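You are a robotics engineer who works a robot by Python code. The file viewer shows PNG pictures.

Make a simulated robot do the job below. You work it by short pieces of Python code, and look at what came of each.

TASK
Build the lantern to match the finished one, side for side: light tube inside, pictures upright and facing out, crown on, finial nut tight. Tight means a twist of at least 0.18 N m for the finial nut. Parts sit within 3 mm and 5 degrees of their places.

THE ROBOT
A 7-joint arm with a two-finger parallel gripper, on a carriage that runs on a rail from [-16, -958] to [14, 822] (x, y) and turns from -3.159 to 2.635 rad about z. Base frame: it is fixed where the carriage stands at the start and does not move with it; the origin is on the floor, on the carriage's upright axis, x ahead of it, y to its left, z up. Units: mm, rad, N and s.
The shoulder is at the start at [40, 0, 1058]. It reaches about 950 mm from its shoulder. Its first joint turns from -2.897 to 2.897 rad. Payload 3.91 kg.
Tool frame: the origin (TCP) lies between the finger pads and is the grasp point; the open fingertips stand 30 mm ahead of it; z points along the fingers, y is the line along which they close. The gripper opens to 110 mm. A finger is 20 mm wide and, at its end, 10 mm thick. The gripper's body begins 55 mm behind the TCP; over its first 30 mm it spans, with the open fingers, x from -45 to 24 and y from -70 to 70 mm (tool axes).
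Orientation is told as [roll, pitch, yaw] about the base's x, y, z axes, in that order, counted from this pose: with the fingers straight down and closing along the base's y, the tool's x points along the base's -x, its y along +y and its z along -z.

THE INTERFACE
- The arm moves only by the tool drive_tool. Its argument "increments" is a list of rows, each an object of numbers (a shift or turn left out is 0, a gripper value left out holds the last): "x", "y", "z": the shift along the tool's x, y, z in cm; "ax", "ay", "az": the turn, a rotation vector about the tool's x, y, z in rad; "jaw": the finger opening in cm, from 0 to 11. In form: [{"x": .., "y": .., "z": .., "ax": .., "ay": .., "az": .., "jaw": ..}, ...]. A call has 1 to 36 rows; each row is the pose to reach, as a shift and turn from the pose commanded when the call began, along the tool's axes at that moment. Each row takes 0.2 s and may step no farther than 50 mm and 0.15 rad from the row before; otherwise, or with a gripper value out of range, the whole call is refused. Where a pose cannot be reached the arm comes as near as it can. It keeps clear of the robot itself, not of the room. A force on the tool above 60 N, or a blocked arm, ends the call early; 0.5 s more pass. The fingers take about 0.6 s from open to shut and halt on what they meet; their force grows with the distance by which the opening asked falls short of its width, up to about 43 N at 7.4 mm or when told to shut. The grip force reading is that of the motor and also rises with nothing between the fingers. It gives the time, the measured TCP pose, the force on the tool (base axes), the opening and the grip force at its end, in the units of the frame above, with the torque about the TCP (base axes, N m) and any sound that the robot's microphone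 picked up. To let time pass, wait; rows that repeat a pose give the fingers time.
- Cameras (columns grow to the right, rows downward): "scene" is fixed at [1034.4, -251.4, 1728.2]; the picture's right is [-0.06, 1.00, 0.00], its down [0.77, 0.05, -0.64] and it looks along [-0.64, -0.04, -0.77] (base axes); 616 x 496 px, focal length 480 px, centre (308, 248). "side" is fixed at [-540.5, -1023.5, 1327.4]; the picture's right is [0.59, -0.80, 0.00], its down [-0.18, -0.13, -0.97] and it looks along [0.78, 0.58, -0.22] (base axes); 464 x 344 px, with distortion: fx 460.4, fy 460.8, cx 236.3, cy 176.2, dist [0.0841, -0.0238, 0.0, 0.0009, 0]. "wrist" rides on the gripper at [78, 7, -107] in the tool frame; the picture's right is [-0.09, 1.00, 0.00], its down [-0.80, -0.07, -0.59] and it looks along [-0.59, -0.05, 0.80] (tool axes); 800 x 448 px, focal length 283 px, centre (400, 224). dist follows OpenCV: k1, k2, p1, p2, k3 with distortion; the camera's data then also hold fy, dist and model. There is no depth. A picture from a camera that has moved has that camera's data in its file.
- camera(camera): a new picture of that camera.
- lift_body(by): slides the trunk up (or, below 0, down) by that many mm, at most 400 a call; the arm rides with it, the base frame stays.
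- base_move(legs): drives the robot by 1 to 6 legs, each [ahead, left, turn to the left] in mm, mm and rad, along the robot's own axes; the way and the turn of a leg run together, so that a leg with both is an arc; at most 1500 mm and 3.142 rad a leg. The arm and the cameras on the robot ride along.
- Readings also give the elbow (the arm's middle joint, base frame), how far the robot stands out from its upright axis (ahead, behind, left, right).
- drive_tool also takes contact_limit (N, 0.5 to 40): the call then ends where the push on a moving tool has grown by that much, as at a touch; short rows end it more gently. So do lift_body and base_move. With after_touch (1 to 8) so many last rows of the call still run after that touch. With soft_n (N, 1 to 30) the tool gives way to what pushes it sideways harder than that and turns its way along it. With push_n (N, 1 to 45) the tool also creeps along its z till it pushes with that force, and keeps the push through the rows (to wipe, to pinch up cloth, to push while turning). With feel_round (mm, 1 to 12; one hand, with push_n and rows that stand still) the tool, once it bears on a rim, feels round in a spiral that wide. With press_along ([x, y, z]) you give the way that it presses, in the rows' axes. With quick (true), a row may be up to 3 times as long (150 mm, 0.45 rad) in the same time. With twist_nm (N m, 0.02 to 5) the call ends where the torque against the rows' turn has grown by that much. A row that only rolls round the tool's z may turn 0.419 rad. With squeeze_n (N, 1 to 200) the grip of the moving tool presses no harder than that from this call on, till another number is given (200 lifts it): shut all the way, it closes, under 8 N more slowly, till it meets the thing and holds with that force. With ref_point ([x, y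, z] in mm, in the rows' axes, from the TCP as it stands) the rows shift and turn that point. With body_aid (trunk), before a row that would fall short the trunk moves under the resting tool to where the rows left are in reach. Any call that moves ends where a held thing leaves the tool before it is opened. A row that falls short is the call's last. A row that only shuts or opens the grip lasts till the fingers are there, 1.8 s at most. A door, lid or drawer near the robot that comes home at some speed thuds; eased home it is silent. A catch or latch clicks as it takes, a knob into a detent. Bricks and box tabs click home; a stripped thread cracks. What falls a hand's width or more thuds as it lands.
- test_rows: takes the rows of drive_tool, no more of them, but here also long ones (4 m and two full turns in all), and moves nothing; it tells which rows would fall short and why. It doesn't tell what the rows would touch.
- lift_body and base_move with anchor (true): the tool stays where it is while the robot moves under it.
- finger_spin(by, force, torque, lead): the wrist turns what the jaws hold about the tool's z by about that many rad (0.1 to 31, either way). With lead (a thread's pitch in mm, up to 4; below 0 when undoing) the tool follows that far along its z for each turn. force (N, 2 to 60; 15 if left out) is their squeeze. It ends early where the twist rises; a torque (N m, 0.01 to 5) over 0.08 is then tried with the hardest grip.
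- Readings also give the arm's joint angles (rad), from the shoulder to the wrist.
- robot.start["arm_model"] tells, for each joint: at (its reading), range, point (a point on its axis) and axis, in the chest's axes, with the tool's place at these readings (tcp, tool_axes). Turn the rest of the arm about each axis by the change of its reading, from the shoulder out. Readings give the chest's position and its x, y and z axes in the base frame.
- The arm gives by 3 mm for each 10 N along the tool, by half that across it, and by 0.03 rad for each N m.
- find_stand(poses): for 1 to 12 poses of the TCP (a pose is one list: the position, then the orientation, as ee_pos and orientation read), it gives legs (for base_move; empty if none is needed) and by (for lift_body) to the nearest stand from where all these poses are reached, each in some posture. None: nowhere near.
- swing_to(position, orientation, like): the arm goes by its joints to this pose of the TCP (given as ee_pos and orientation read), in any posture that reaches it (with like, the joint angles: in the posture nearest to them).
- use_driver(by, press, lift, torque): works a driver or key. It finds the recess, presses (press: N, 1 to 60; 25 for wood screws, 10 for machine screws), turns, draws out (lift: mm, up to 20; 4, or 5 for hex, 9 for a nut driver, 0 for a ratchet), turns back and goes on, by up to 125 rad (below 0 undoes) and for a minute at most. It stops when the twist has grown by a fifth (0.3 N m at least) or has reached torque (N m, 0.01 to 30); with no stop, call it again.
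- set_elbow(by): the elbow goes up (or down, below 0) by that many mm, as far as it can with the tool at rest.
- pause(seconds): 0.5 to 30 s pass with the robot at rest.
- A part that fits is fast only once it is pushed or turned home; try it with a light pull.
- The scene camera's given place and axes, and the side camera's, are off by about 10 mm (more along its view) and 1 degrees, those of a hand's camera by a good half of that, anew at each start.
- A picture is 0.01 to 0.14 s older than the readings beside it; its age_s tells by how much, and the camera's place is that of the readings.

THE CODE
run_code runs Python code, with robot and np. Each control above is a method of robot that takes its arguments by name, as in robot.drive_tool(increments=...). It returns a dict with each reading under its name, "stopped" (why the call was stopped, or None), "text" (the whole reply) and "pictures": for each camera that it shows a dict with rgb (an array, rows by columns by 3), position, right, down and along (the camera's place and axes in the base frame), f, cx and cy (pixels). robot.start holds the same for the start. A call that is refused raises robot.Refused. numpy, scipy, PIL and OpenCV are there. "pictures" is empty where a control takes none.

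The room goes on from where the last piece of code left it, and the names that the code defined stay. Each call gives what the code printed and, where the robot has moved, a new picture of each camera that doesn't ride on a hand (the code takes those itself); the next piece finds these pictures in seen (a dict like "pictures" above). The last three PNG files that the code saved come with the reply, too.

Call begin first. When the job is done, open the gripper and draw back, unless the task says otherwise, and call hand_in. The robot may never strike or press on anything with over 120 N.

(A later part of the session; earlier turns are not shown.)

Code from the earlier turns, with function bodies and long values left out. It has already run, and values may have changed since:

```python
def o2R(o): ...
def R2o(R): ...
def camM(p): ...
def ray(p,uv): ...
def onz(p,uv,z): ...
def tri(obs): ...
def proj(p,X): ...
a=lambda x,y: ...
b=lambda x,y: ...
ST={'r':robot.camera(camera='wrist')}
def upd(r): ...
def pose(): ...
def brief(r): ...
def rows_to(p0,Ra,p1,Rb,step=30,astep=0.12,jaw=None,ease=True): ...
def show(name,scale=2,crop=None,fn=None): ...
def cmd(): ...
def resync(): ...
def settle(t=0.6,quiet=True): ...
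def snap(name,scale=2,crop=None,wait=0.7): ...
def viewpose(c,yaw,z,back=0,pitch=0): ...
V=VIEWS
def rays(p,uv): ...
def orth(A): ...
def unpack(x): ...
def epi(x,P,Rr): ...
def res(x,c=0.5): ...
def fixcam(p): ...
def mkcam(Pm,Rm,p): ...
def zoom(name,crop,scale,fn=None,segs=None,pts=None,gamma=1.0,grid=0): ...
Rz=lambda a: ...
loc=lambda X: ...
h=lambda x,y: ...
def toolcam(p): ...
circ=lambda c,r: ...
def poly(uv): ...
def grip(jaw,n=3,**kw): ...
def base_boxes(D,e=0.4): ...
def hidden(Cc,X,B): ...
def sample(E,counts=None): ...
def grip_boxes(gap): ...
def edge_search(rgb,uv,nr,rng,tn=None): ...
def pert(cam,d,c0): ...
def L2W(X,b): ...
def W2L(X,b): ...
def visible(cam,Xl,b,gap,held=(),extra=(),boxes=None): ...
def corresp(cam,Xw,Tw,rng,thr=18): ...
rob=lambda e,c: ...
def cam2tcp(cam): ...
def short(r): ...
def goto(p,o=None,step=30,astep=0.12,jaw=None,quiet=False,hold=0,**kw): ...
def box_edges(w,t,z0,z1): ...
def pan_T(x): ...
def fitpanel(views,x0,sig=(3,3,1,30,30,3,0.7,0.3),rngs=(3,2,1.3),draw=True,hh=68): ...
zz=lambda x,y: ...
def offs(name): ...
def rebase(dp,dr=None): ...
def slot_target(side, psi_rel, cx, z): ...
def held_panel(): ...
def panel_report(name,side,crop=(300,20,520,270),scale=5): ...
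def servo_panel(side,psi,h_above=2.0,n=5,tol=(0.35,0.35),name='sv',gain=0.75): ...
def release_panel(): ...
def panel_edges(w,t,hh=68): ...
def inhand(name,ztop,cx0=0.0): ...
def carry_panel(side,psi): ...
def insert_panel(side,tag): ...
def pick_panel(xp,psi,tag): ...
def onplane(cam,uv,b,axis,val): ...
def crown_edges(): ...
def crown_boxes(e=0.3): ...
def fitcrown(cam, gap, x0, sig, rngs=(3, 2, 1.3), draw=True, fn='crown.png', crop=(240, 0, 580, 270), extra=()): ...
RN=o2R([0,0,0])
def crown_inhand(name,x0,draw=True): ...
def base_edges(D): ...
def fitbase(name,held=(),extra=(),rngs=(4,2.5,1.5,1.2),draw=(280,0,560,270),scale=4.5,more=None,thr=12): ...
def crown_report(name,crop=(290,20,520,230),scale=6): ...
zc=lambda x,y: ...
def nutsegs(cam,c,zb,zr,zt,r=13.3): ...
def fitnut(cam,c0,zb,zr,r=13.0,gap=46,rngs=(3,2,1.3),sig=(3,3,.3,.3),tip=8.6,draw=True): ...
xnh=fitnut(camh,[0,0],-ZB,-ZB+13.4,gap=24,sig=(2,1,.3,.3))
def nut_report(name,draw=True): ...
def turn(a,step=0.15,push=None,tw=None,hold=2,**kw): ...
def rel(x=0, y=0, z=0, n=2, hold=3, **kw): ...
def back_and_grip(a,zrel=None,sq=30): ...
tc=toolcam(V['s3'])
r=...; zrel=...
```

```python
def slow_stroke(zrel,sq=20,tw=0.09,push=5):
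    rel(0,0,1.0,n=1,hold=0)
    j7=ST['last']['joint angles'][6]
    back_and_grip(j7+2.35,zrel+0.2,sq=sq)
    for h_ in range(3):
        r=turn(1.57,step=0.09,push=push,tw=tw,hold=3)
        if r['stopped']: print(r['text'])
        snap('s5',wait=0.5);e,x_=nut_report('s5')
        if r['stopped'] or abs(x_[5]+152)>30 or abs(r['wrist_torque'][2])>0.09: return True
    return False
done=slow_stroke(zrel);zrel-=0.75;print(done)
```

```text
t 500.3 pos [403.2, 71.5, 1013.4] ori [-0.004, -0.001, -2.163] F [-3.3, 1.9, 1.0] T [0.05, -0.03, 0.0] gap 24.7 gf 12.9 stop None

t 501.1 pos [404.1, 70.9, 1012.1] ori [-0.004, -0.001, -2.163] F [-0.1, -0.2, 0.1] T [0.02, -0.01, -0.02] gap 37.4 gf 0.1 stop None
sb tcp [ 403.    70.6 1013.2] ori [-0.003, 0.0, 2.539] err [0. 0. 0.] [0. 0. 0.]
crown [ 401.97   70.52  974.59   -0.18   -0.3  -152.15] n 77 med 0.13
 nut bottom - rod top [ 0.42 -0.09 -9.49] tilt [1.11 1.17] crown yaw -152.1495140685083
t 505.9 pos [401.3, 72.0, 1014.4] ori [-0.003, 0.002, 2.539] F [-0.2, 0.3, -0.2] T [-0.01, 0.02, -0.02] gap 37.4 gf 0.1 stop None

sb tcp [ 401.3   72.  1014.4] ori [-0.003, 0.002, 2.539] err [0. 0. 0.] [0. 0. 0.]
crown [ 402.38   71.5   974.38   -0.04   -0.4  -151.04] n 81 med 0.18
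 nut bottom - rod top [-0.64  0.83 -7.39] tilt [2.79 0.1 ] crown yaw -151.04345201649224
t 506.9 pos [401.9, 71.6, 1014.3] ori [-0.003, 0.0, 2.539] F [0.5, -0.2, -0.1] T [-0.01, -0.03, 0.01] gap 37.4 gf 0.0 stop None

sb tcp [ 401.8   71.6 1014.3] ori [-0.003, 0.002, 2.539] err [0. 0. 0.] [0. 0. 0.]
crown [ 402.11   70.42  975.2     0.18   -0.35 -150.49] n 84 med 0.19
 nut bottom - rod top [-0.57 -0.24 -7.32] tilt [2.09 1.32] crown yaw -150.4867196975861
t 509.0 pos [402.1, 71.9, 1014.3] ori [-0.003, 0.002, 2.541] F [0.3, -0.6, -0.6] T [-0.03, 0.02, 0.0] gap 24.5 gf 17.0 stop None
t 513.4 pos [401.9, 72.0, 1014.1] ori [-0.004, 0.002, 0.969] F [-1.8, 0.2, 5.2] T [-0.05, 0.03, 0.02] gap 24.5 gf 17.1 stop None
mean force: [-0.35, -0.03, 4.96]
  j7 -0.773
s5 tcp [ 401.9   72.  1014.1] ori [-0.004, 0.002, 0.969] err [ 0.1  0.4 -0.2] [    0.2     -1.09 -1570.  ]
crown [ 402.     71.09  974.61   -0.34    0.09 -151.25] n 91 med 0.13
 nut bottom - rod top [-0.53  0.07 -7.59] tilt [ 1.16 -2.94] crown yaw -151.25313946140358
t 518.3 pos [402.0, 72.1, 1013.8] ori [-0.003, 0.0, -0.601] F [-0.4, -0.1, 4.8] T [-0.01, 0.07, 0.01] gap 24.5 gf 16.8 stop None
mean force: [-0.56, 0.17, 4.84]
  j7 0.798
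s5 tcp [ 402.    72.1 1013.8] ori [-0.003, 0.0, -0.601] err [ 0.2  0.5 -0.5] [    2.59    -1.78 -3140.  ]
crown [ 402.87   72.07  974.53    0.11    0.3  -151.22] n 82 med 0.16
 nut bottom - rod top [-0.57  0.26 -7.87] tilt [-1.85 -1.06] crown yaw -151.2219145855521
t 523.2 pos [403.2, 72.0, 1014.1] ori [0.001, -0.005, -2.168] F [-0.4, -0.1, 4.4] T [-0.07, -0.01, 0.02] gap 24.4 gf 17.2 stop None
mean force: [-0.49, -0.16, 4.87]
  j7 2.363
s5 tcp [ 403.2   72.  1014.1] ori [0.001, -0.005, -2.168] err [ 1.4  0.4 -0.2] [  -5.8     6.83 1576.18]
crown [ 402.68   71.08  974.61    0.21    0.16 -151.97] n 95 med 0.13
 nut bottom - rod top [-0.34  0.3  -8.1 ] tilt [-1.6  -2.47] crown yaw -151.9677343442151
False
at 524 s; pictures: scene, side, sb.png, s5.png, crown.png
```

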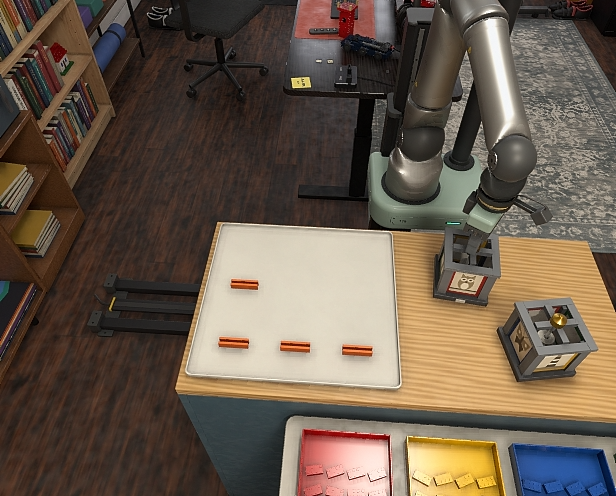

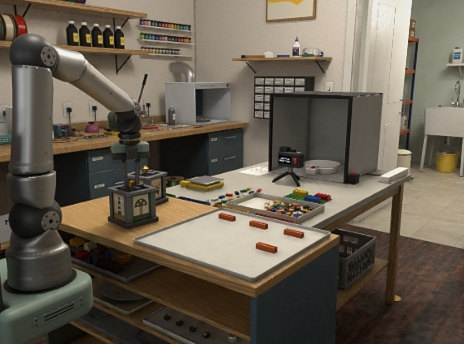

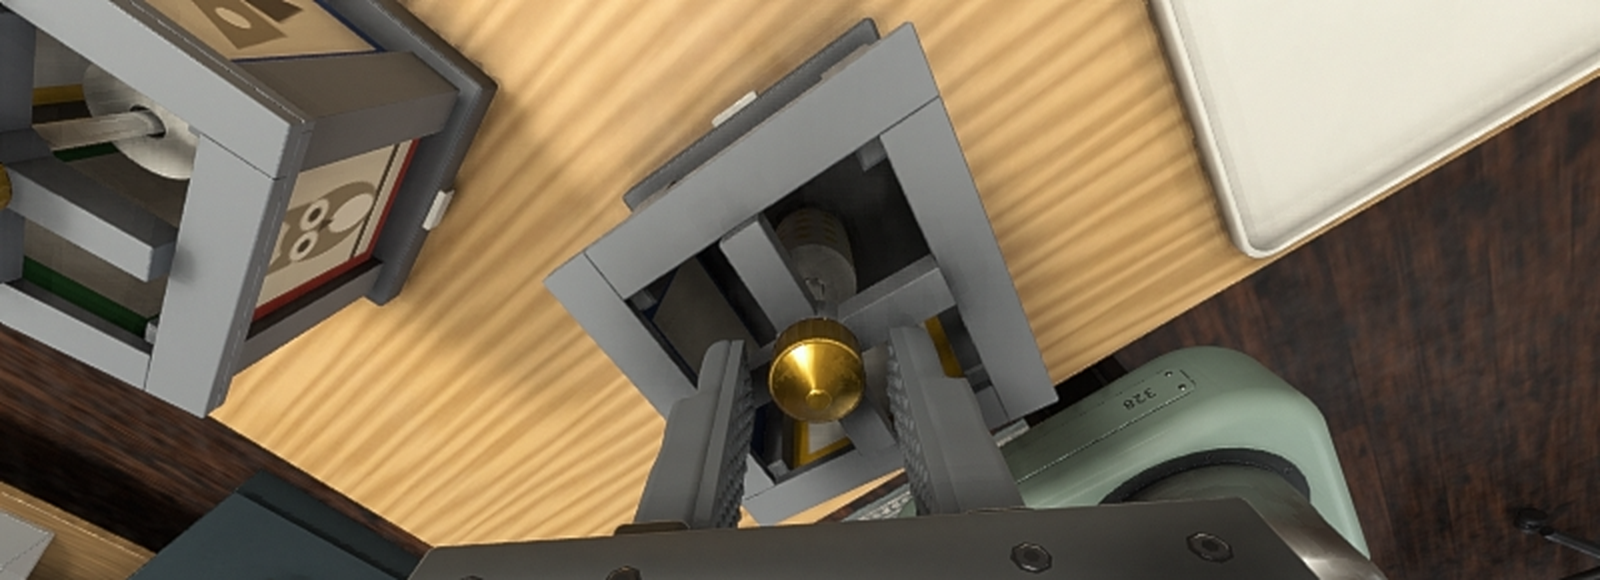

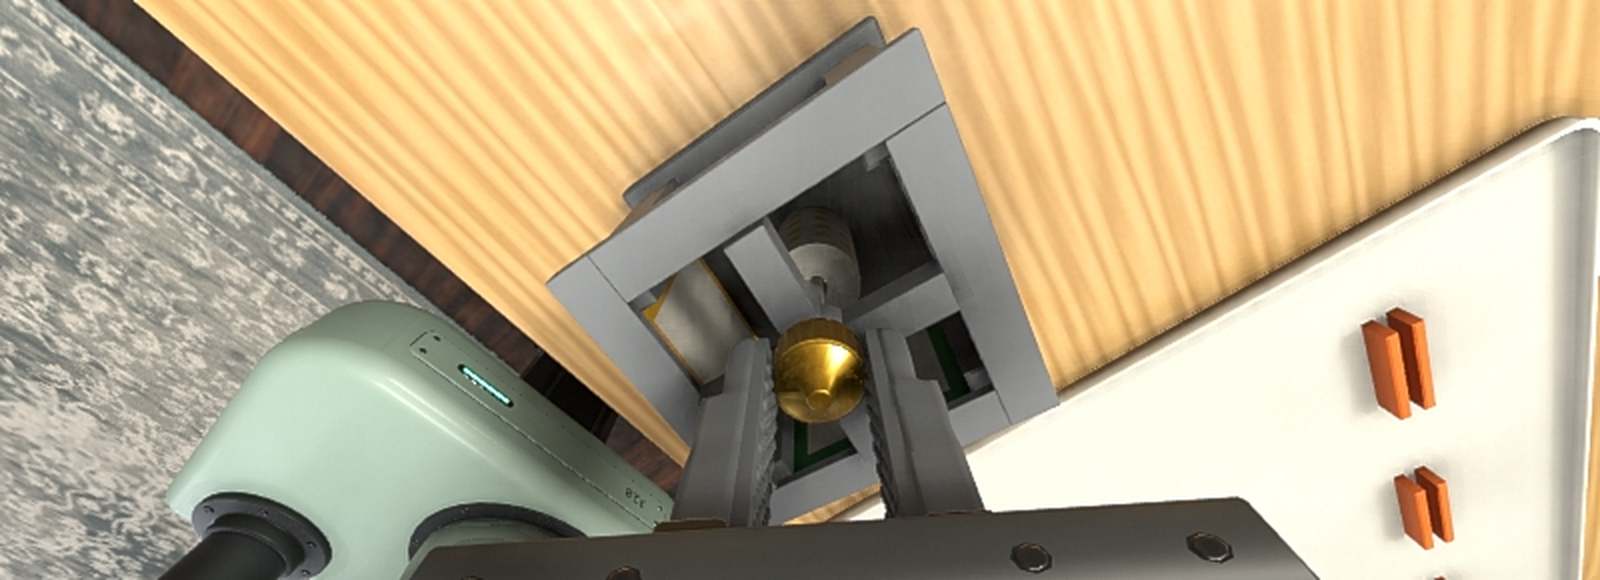

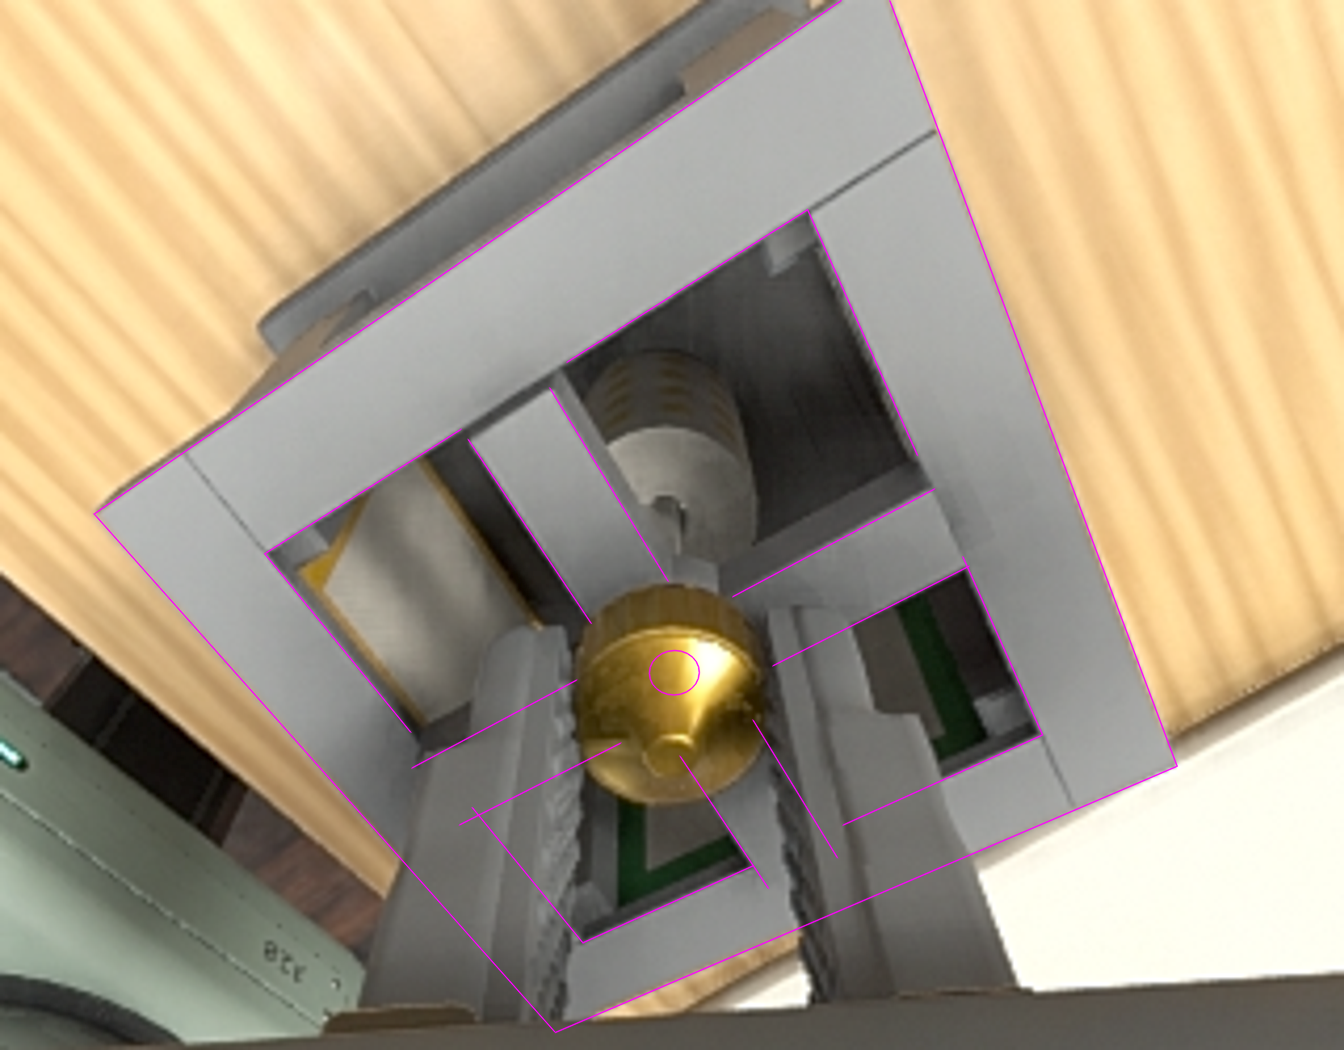

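```python
done=slow_stroke(zrel);print(done)
```

```text
t 524.1 pos [403.2, 72.0, 1014.1] ori [0.001, -0.005, -2.168] F [-0.1, -0.6, 2.3] T [-0.07, -0.01, -0.01] gap 24.4 gf 17.0 stop None

t 524.9 pos [402.1, 71.5, 1011.6] ori [0.001, -0.005, -2.168] F [0.4, 0.8, -0.1] T [0.01, 0.04, -0.01] gap 38.2 gf 0.0 stop None
sb tcp [ 402.1   71.3 1011.1] ori [0.003, 0.0, 2.541] err [0. 0. 0.] [0. 0. 0.]
crown [ 402.91   70.75  974.47   -0.24   -0.28 -152.3 ] n 76 med 0.15
 nut bottom - rod top [-0.39  0.86 -9.87] tilt [-1.91 -3.11] crown yaw -152.30335860591114
t 529.7 pos [402.9, 71.5, 1013.6] ori [0.003, 0.0, 2.541] F [-0.4, -0.7, -0.5] T [-0.01, 0.01, 0.0] gap 38.2 gf 0.1 stop None

sb tcp [ 402.8   71.5 1013.5] ori [0.003, 0.0, 2.541] err [0. 0. 0.] [0. 0. 0.]
crown [ 402.35   71.18  975.33   -0.23    0.16 -152.71] n 76 med 0.14
 nut bottom - rod top [-1.15 -0.07 -8.89] tilt [-3.22 -2.71] crown yaw -152.70565498344354
t 530.7 pos [403.3, 71.2, 1014.9] ori [0.003, 0.0, 2.541] F [-0.1, -0.6, 0.7] T [0.01, 0.02, 0.01] gap 38.2 gf 0.0 stop None

sb tcp [ 403.4   71.2 1014.8] ori [0.003, 0.0, 2.541] err [0. 0. 0.] [0. 0. 0.]
crown [ 402.4    71.54  974.38   -0.14   -0.35 -152.45] n 76 med 0.18
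 nut bottom - rod top [ 0.7  -0.11 -7.91] tilt [-1.95 -2.57] crown yaw -152.45460188987738
t 533.0 pos [403.3, 69.8, 1013.6] ori [0.005, -0.002, 2.541] F [-0.9, -0.3, -0.1] T [0.02, -0.05, 0.03] gap 24.2 gf 16.7 stop None
t 536.6 pos [402.3, 70.7, 1013.4] ori [0.007, 0.01, 1.437] F [-2.8, -0.7, -0.9] T [0.04, 0.08, -0.02] gap 24.3 gf 16.9 stop stopped in row 14: the torque grew by the amount asked; the commanded pose is now the measured one
stopped in row 14: the torque grew by the amount asked; the commanded pose is now the measured one
  j7 -1.239
t: 536.6
ee_pos: [402.3, 70.7, 1013.4]
orientation: [0.007, 0.01, 1.437]
force: [-2.8, -0.7, -0.9]
wrist_torque: [0.04, 0.08, -0.02]
finger_gap: 24.3
grip_force: 16.9
joint angles: [-0.098, 0.0, 0.098, 2.077, -0.007, 1.073, -1.239]
elbow: [76.7, 6.2, 1360.3]
joints allow a turn about the tool's z of: [4.189, -1.745]
trunk travel left (down, up): [-426.0, 164.0]
robot x, y, heading: [-1.5, -1.1, -0.001]
stands out: [462.0, 209.0, 1034.0, 1170.0]
chest position: [-0.5, 0.7, 980.9]
chest axes: [[1.0, 0.0001, 0.0002], [-0.0001, 1.0, 0.0], [-0.0002, 0.0, 1.0]]
stopped in row 14: the torque grew by the amount asked; the commanded pose is now the measured one
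s5 tcp [ 402.3   70.7 1013.4] ori [0.007, 0.01, 1.437] err [-1.1 -0.5 -1.4] [  -11.33    -0.43 -1104.01]
crown [ 402.64   71.3   973.21   -0.29    0.24 -152.92] n 92 med 0.11
 nut bottom - rod top [-0.73 -0.76 -7.26] tilt [-7.33 -7.87] crown yaw -152.91531483359125
True
at 537 s; pictures: scene, side, sb.png, s5.png, crown.png
```

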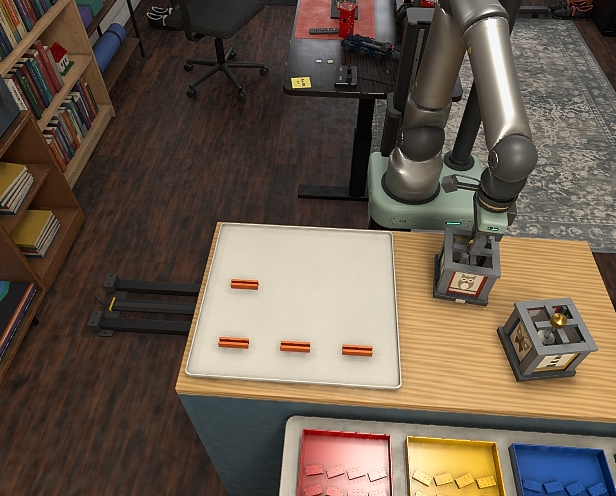

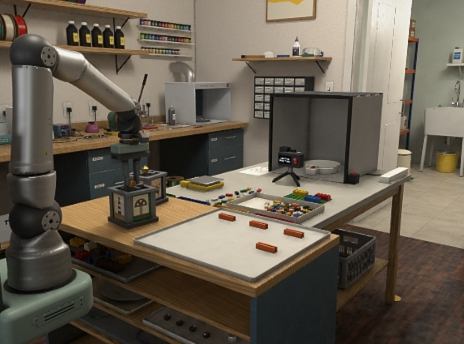

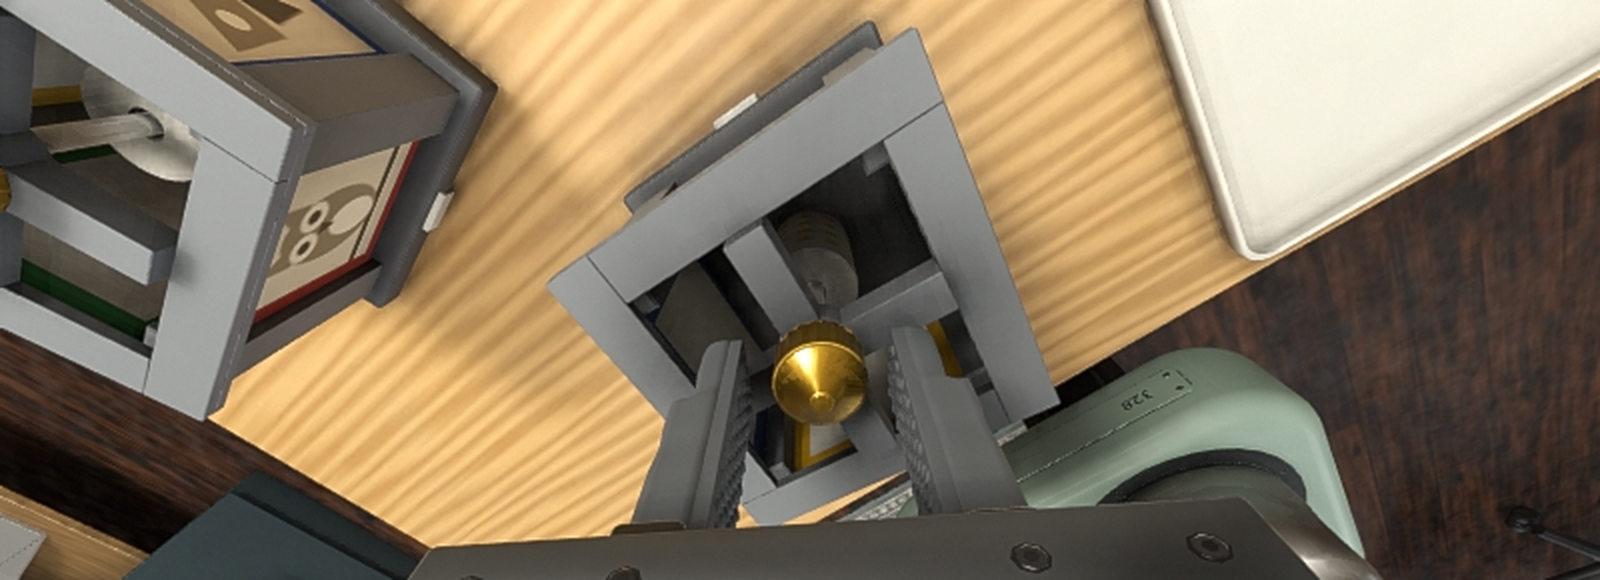

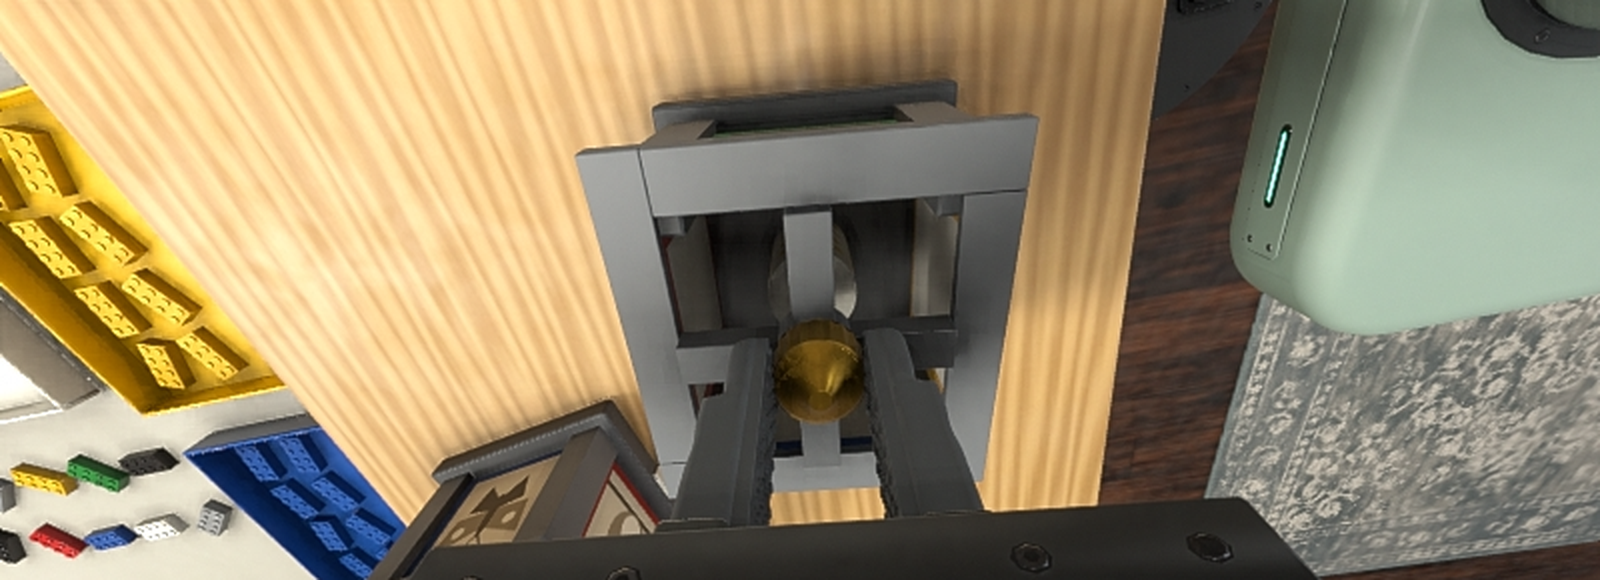

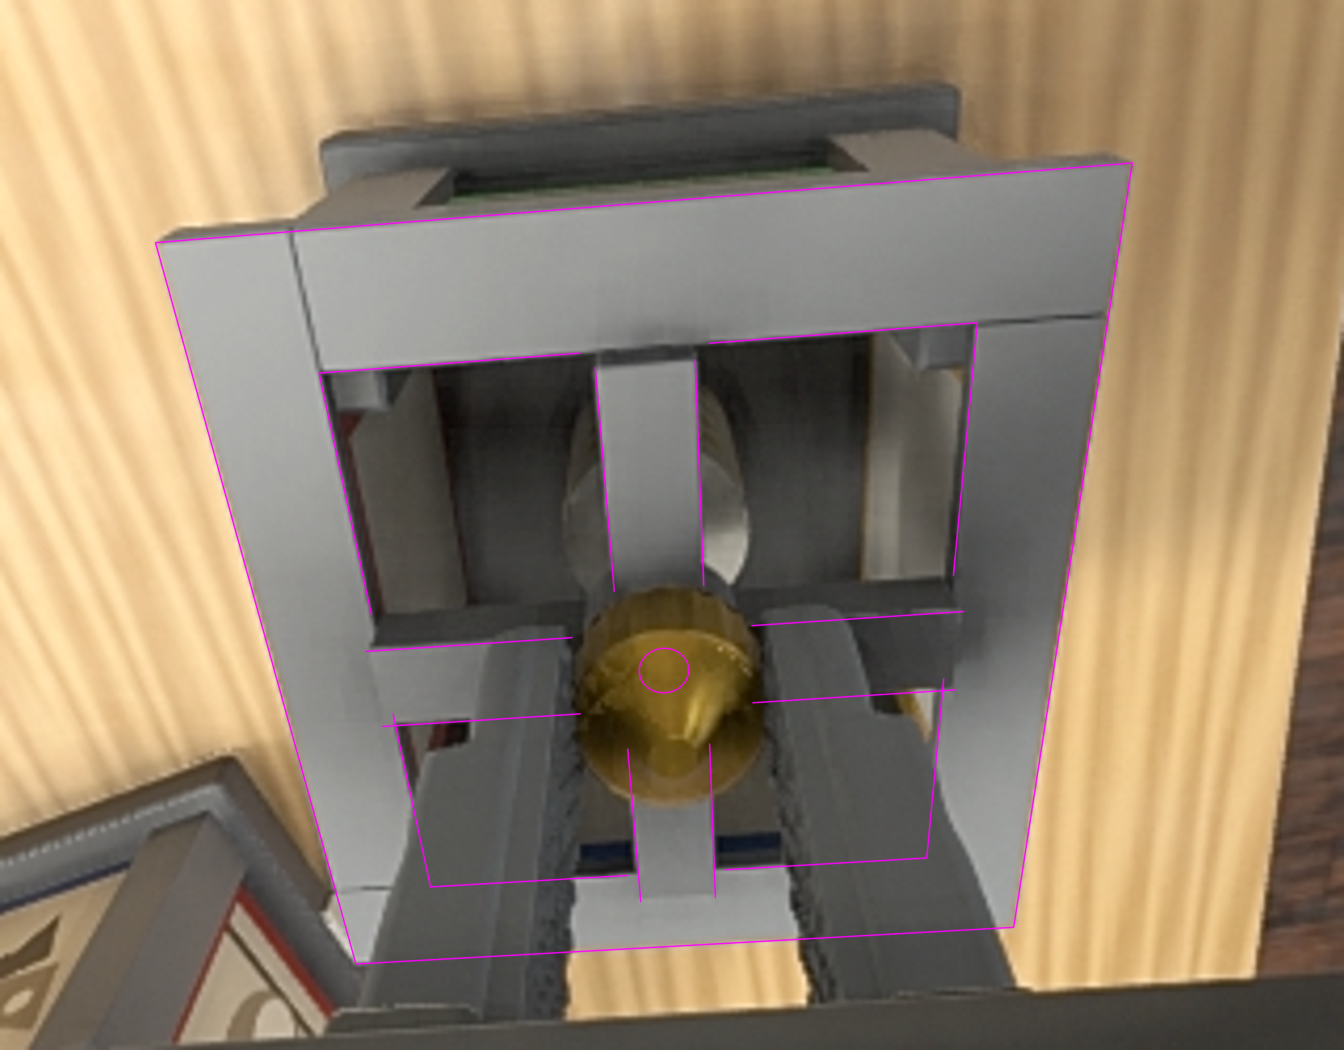

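```python
def tz(n=5):
    T=[];F=[]
    for i in range(n):
        r=settle(0.5);T.append(r['wrist_torque']);F.append(r['force'])
    T=np.array(T);F=np.array(F)
    print('  T mean',T.mean(0).round(3),'sd',T.std(0).round(3),'F',F.mean(0).round(1),'pos',r['ee_pos'],'ori',r['orientation'],'gap',r['finger_gap'],'gf',r['grip_force']);return T.mean(0)[2]
t0=tz()
grip(0,squeeze_n=30)
t0=tz(3)
for i in range(4):
    r=turn(0.04,step=0.02,push=8,hold=3)
    t_=tz(3)
    if t_>0.08: break
snap('s5',wait=0.5);e,x_=nut_report('s5')
```

```text
T mean [ 0.   -0.01  0.02] sd [0.03 0.07 0.01] F [-0.5  0.4  0.2] pos [402.2, 70.7, 1013.4] ori [0.007, 0.01, 1.438] gap 24.2 gf 21.0
t 540.3 pos [402.3, 70.7, 1013.4] ori [0.007, 0.01, 1.438] F [-2.7, 0.2, 0.7] T [0.03, 0.03, 0.02] gap 24.0 gf 25.1 stop None
  T mean [-0.05 -0.05  0.04] sd [0.02 0.03 0.01] F [-3.1  0.5  0.3] pos [402.3, 70.7, 1013.4] ori [0.007, 0.012, 1.438] gap 24.0 gf 24.9
t 543.0 pos [402.2, 70.7, 1013.4] ori [0.004, 0.008, 1.406] F [-3.2, 0.2, 8.0] T [-0.02, 0.07, 0.07] gap 24.0 gf 25.4 stop None
mean force: [-2.08, -0.44, 9.03]
  j7 -1.204
  T mean [-0.01 -0.01  0.05] sd [0.02 0.   0.02] F [-3.4 -0.1  7.7] pos [402.2, 70.7, 1013.3] ori [0.004, 0.01, 1.406] gap 24.0 gf 25.1
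t 545.7 pos [402.2, 70.7, 1013.3] ori [0.002, 0.011, 1.363] F [-3.3, 0.3, 8.1] T [-0.06, 0.03, 0.07] gap 24.0 gf 25.2 stop None
mean force: [-3.69, -0.09, 8.39]
  j7 -1.162
  T mean [-0.02  0.03  0.06] sd [0.01 0.03 0.01] F [-3.6  0.   7.4] pos [402.2, 70.7, 1013.3] ori [0.002, 0.011, 1.361] gap 24.0 gf 25.8
t 548.5 pos [402.2, 70.8, 1013.3] ori [0.004, 0.012, 1.32] F [-2.6, -0.7, 7.5] T [0.01, 0.06, 0.09] gap 24.0 gf 25.4 stop None
mean force: [-3.72, -0.34, 7.86]
  j7 -1.121
  T mean [-0.02  0.05  0.06] sd [0.02 0.01 0.01] F [-3.7 -0.5  7.5] pos [402.2, 70.8, 1013.3] ori [0.005, 0.012, 1.321] gap 24.0 gf 25.3
t 551.2 pos [402.2, 70.8, 1013.3] ori [0.004, 0.01, 1.285] F [-4.4, -1.3, 7.4] T [-0.04, 0.02, 0.13] gap 24.0 gf 25.4 stop None
mean force: [-3.57, -0.37, 7.99]
  j7 -1.082
  T mean [-0.02  0.04  0.07] sd [0.01 0.02 0.04] F [-3.4 -0.3  7.5] pos [402.2, 70.8, 1013.3] ori [0.003, 0.011, 1.281] gap 24.0 gf 25.1
s5 tcp [ 402.2   70.8 1013.3] ori [0.003, 0.011, 1.281] err [-1.2 -0.4 -1.5] [  -11.09    -3.93 -1259.99]
crown [ 401.95   71.24  973.64   -0.25    0.01 -152.71] n 91 med 0.11
 nut bottom - rod top [-0.87 -0.73 -7.29] tilt [ -5.58 -10.18] crown yaw -152.7142740923522
at 553 s; pictures: scene, side, s5.png, crown.png
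```

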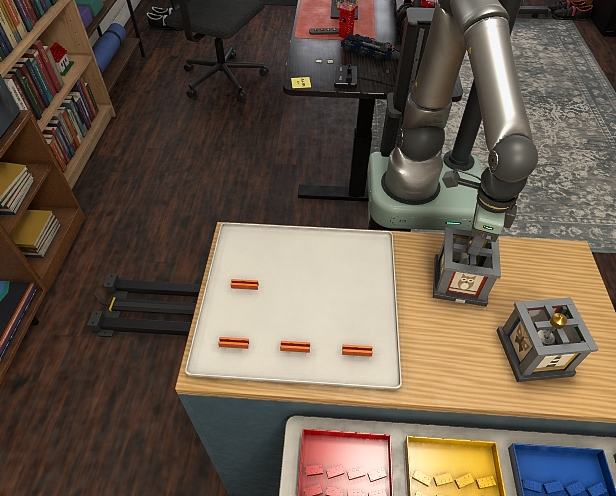

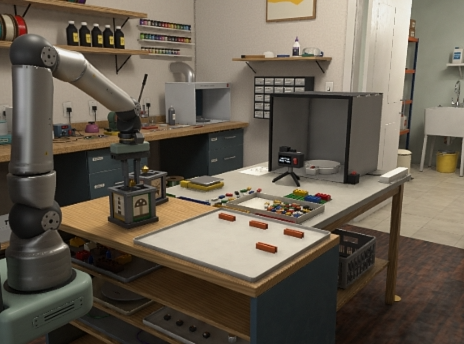

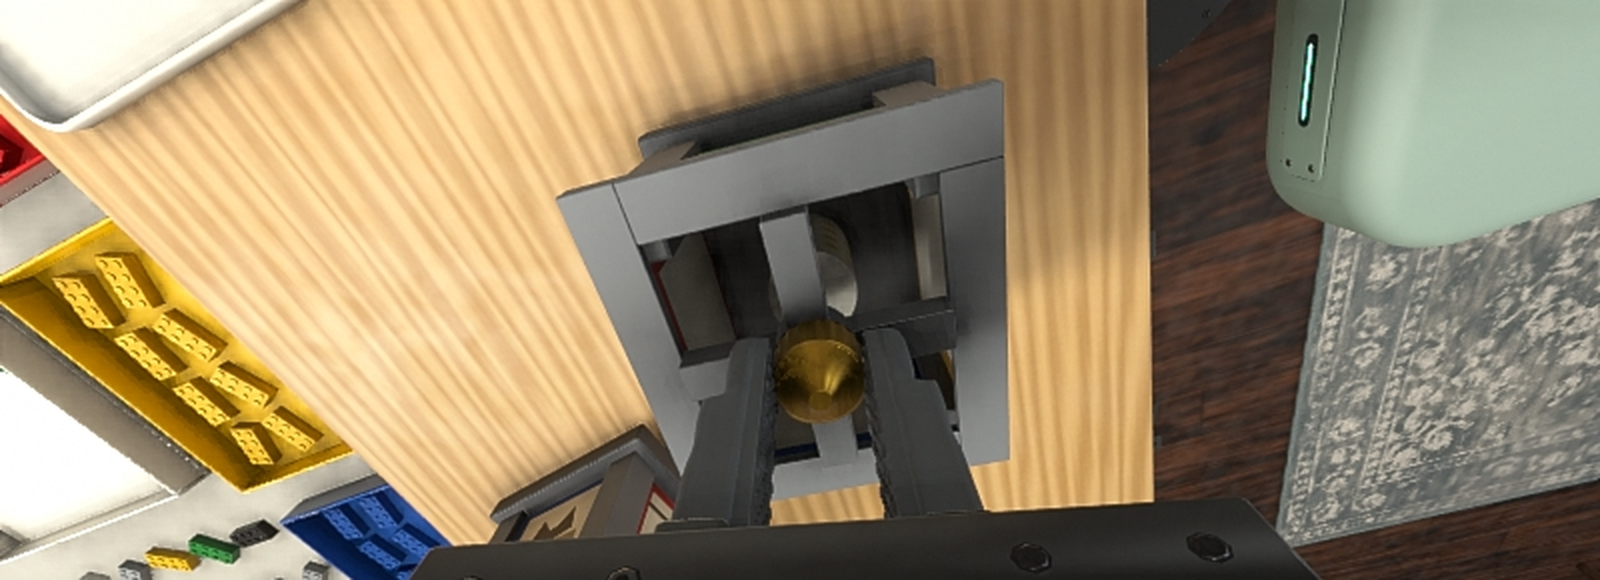

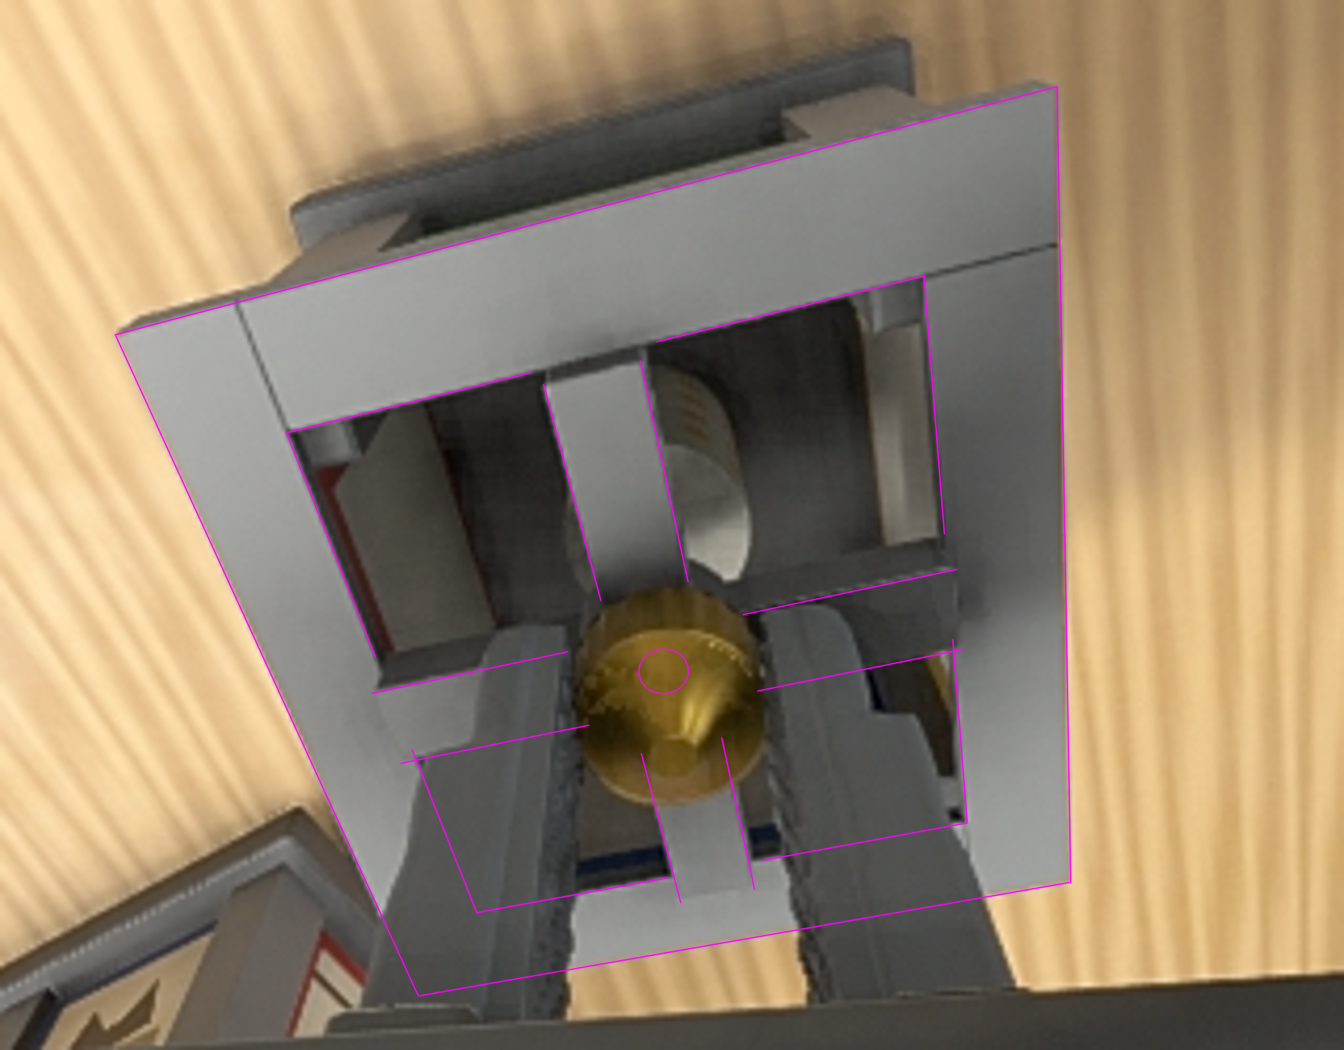

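```python
def step_t(a,push,n=4):
    r=turn(a,step=0.02,push=push,hold=3)
    if 'sound' in r['text'].lower() or 'hear' in r['text'].lower() or r['stopped']: print(r['text'])
    t_=tz(n)
    snap('s5',wait=0);e,x_=nut_report('s5',False)
    return t_,x_[5]
for i in range(6):
    t_,yw=step_t(0.08,12)
    if t_>0.15 or abs(yw+152.5)>12: break
```

```text
t 554.8 pos [402.1, 70.8, 1013.3] ori [0.004, 0.012, 1.207] F [-3.8, -1.0, 9.7] T [0.0, 0.09, 0.16] gap 24.0 gf 25.4 stop None
mean force: [-4.45, -0.69, 11.91]
  j7 -1.004
  T mean [-0.01  0.08  0.07] sd [0.   0.01 0.02] F [-3.4 -0.3  9.6] pos [402.1, 70.8, 1013.3] ori [0.003, 0.012, 1.201] gap 24.0 gf 25.4
s5 tcp [ 402.1   70.8 1013.3] ori [0.003, 0.012, 1.201] err [-1.3 -0.4 -1.5] [  -12.37    -3.83 -1339.98]
crown [ 402.2    70.75  973.78   -0.      0.28 -152.03] n 90 med 0.12
 nut bottom - rod top [-0.9  -0.71 -7.34] tilt [ -7.07 -10.28] crown yaw -152.02682574697488
t 558.4 pos [402.1, 70.8, 1013.3] ori [0.003, 0.013, 1.126] F [-4.2, -0.2, 12.2] T [-0.04, 0.08, 0.13] gap 24.0 gf 24.7 stop None
mean force: [-3.81, -0.9, 12.11]
  j7 -0.923
  T mean [-0.01  0.07  0.09] sd [0.01 0.01 0.01] F [-4.  -0.2 12.4] pos [402.1, 70.8, 1013.3] ori [0.003, 0.013, 1.124] gap 24.0 gf 25.5
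s5 tcp [ 402.1   70.8 1013.3] ori [0.003, 0.013, 1.124] err [-1.3 -0.4 -1.5] [  -13.67    -3.66 -1416.98]
crown [ 403.05   71.56  974.18   -0.06    0.18 -152.19] n 85 med 0.06
 nut bottom - rod top [-0.96 -0.67 -7.28] tilt [-8.27 -8.51] crown yaw -152.1923581815145
t 562.0 pos [402.1, 70.9, 1013.3] ori [0.005, 0.012, 1.046] F [-4.0, -0.8, 11.1] T [0.02, 0.12, 0.16] gap 24.0 gf 25.3 stop None
mean force: [-3.25, -0.59, 12.11]
  j7 -0.845
  T mean [-0.02  0.09  0.1 ] sd [0.01 0.03 0.04] F [-3.6 -0.4 12.2] pos [402.1, 70.9, 1013.3] ori [0.004, 0.013, 1.042] gap 24.0 gf 25.5
s5 tcp [ 402.1   70.9 1013.3] ori [0.004, 0.013, 1.042] err [-1.3 -0.3 -1.5] [  -14.2     -2.06 -1498.98]
crown [ 401.9    70.42  973.98   -0.47   -0.   -152.71] n 87 med 0.1
 nut bottom - rod top [-1.01 -0.62 -7.35] tilt [-10.21 -10.11] crown yaw -152.70836679057396
t 565.6 pos [402.0, 70.9, 1013.3] ori [0.002, 0.012, 0.968] F [-3.7, -0.5, 12.2] T [-0.01, 0.08, 0.14] gap 24.0 gf 25.0 stop None
mean force: [-3.97, -0.67, 12.1]
  j7 -0.768
  T mean [-0.01  0.09  0.09] sd [0.01 0.01 0.01] F [-3.7 -0.9 12.2] pos [402.0, 70.9, 1013.3] ori [0.003, 0.013, 0.965] gap 24.0 gf 25.6
s5 tcp [ 402.    70.9 1013.3] ori [0.003, 0.013, 0.965] err [-1.4 -0.3 -1.5] [  -14.21    -2.62 -1575.98]
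crown [ 402.35   70.56  974.31    0.51    0.4  -153.38] n 75 med 0.14
 nut bottom - rod top [-0.91  0.33 -7.53] tilt [-9.84 -7.84] crown yaw -153.3825106782007
t 569.2 pos [401.9, 70.9, 1013.1] ori [0.0, 0.008, 0.885] F [-2.7, 0.0, 13.2] T [-0.03, 0.11, 0.12] gap 24.0 gf 25.4 stop None
mean force: [-3.78, -0.48, 12.31]
  j7 -0.686
  T mean [-0.02  0.1   0.07] sd [0.03 0.01 0.01] F [-4.2 -0.3 12. ] pos [401.9, 71.0, 1013.1] ori [0.002, 0.008, 0.884] gap 24.0 gf 24.6
s5 tcp [ 401.9   71.  1013.1] ori [0.002, 0.008, 0.884] err [-1.5 -0.2 -1.7] [   -8.75    -2.38 -1656.99]
crown [ 402.76   70.33  973.27    0.5     0.51 -152.54] n 80 med 0.14
 nut bottom - rod top [-0.9   0.26 -7.9 ] tilt [-6.56 -6.95] crown yaw -152.54228018515332
t 572.8 pos [401.9, 71.0, 1013.1] ori [-0.001, 0.01, 0.81] F [-4.3, -0.6, 12.2] T [-0.02, 0.09, 0.21] gap 24.0 gf 25.4 stop None
mean force: [-3.76, -0.86, 12.06]
  j7 -0.609
  T mean [-0.01  0.1   0.09] sd [0.02 0.01 0.03] F [-4.3 -0.8 12.1] pos [401.9, 71.0, 1013.1] ori [0.001, 0.007, 0.807] gap 24.0 gf 25.6
s5 tcp [ 401.9   71.  1013.1] ori [0.001, 0.007, 0.807] err [-1.5 -0.2 -1.7] [   -7.68    -3.08 -1733.98]
crown [ 402.17   70.31  974.27   -0.08    0.14 -154.36] n 90 med 0.16
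 nut bottom - rod top [-0.99 -0.06 -7.68] tilt [-6.65 -6.93] crown yaw -154.36040955973803
at 575 s; pictures: scene, side, s5.png
```

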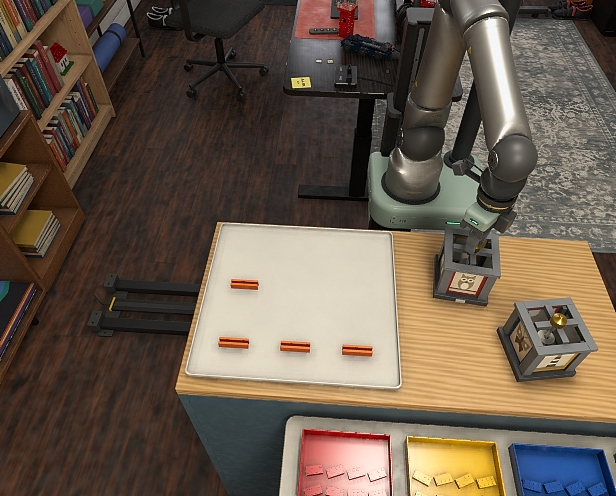

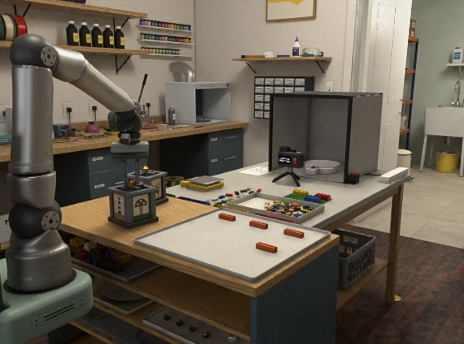

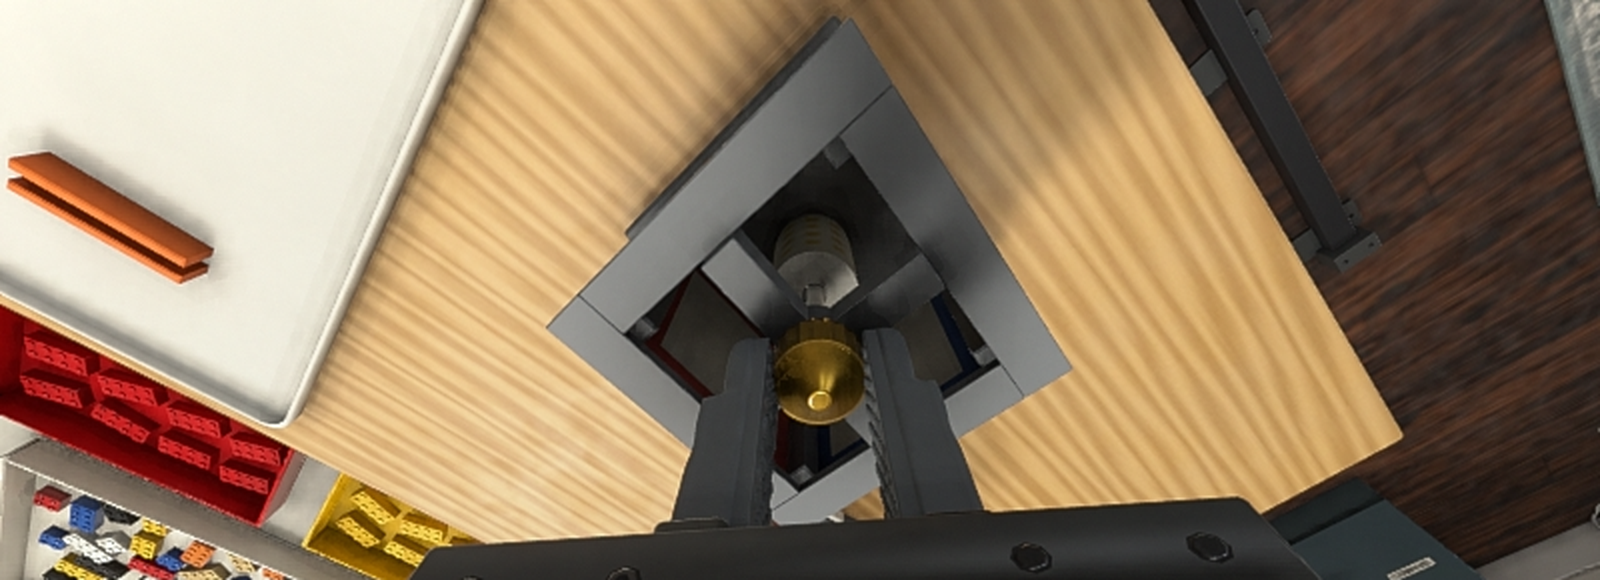

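```python
grip(0,squeeze_n=200);tz(3)
for i in range(6):
    t_,yw=step_t(0.10,12)
    if t_>0.17 or abs(yw+152.5)>12: break
```

```text
t 575.5 pos [401.9, 71.0, 1013.1] ori [-0.001, 0.009, 0.803] F [-4.5, -1.3, 13.2] T [0.01, 0.06, 0.17] gap 23.7 gf 41.9 stop None
  T mean [-0.03  0.12  0.08] sd [0.04 0.02 0.01] F [-3.8 -0.7 12.1] pos [401.9, 71.0, 1013.1] ori [-0.001, 0.01, 0.804] gap 23.7 gf 41.6
t 578.8 pos [401.9, 71.1, 1013.1] ori [0.0, 0.012, 0.711] F [-3.8, 0.6, 12.8] T [-0.02, 0.1, 0.22] gap 23.7 gf 41.7 stop None
mean force: [-3.79, -0.09, 12.29]
  j7 -0.511
  T mean [-0.01  0.1   0.12] sd [0.02 0.01 0.05] F [-3.9 -0.4 12.1] pos [401.9, 71.1, 1013.1] ori [0.0, 0.009, 0.707] gap 23.6 gf 41.6
s5 tcp [ 401.9   71.1 1013.1] ori [0.0, 0.009, 0.707] err [-1.5 -0.1 -1.7] [  -10.2     -4.01 -1833.97]
crown [ 402.59   70.9   973.81   -0.17   -0.07 -153.08] n 90 med 0.18
 nut bottom - rod top [-0.99 -0.18 -7.64] tilt [-7.22 -6.46] crown yaw -153.07508999011537
t 582.6 pos [401.9, 71.1, 1013.1] ori [0.0, 0.008, 0.611] F [-3.4, 2.1, 11.5] T [0.0, 0.07, 0.23] gap 23.6 gf 41.3 stop None
mean force: [-3.82, 1.8, 12.33]
  j7 -0.414
  T mean [0.01 0.09 0.13] sd [0.02 0.01 0.04] F [-4.2  2.4 11.9] pos [401.9, 71.1, 1013.0] ori [0.001, 0.01, 0.606] gap 23.6 gf 41.2
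s5 tcp [ 401.9   71.1 1013. ] ori [0.001, 0.01, 0.606] err [-1.5 -0.1 -1.8] [  -11.74    -2.38 -1934.97]
crown [ 402.4    70.41  973.96    0.1     0.14 -154.34] n 86 med 0.2
 nut bottom - rod top [-1.    0.13 -7.82] tilt [-9.25 -3.77] crown yaw -154.34241594968938
t 586.4 pos [401.9, 71.2, 1013.0] ori [-0.002, 0.01, 0.508] F [-4.0, 1.0, 11.5] T [0.19, 0.11, 0.27] gap 23.6 gf 41.6 stop None
mean force: [-4.14, 1.0, 11.92]
  j7 -0.309
  T mean [0.18 0.1  0.12] sd [0.02 0.03 0.01] F [-3.7  1.  12. ] pos [401.9, 71.2, 1013.0] ori [-0.002, 0.01, 0.505] gap 23.6 gf 41.1
s5 tcp [ 401.9   71.2 1013. ] ori [-0.002, 0.01, 0.505] err [-1.5  0.  -1.8] [  -12.23    -5.4  -2035.95]
crown [ 401.58   70.44  974.7    -0.7    -0.26 -153.03] n 85 med 0.16
 nut bottom - rod top [-0.65  0.09 -8.02] tilt [-9.33 -6.81] crown yaw -153.03016415283116
t 590.2 pos [401.9, 71.2, 1013.0] ori [-0.002, 0.011, 0.407] F [-3.6, 1.5, 12.7] T [0.0, 0.11, 0.23] gap 23.6 gf 41.4 stop None
mean force: [-3.86, 2.05, 12.31]
  j7 -0.211
  T mean [-0.02  0.09  0.13] sd [0.02 0.01 0.03] F [-3.9  2.2 11.6] pos [401.9, 71.2, 1013.0] ori [0.001, 0.011, 0.403] gap 23.7 gf 42.0
s5 tcp [ 401.9   71.2 1013. ] ori [0.001, 0.011, 0.403] err [-1.5  0.  -1.8] [  -13.59    -1.1  -2137.96]
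crown [ 401.64   70.86  974.08   -0.49   -0.38 -153.64] n 78 med 0.16
 nut bottom - rod top [-0.54  0.1  -8.1 ] tilt [-10.1   -3.91] crown yaw -153.64137611481812
t 594.0 pos [402.9, 71.8, 1013.6] ori [-0.003, 0.012, 0.312] F [-4.9, 2.5, 12.1] T [0.01, 0.08, 0.25] gap 23.7 gf 42.0 stop None
mean force: [-4.02, 2.14, 12.11]
  j7 -0.115
  T mean [0.01 0.1  0.12] sd [0.02 0.01 0.03] F [-4.   1.9 12.4] pos [402.9, 71.8, 1013.6] ori [0.0, 0.011, 0.306] gap 23.7 gf 42.0
s5 tcp [ 402.9   71.8 1013.6] ori [0.0, 0.011, 0.306] err [-0.5  0.6 -1.2] [  -14.07    -1.68 -2234.95]
crown [ 402.29   70.48  974.81   -0.21   -0.42 -156.28] n 74 med 0.11
 nut bottom - rod top [-0.31  0.14 -7.87] tilt [-11.    -4.03] crown yaw -156.2763666563547
t 597.8 pos [402.8, 71.9, 1013.5] ori [-0.003, 0.007, 0.211] F [-3.4, 1.9, 11.7] T [0.0, 0.13, 0.24] gap 23.6 gf 41.9 stop None
mean force: [-4.11, 1.42, 12.02]
  j7 -0.01
  T mean [-0.    0.12  0.15] sd [0.04 0.01 0.05] F [-4.   1.3 12.1] pos [402.8, 71.9, 1013.5] ori [-0.005, 0.006, 0.207] gap 23.6 gf 41.4
s5 tcp [ 402.8   71.9 1013.5] ori [-0.005, 0.006, 0.207] err [-0.6  0.7 -1.3] [   -9.45    -8.47 -2333.95]
crown [ 402.62   70.82  973.86    0.12    0.18 -155.33] n 85 med 0.12
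 nut bottom - rod top [-1.18  0.37 -7.83] tilt [-5.11 -6.22] crown yaw -155.33140492210651
at 600 s; pictures: scene, side, s5.png
```

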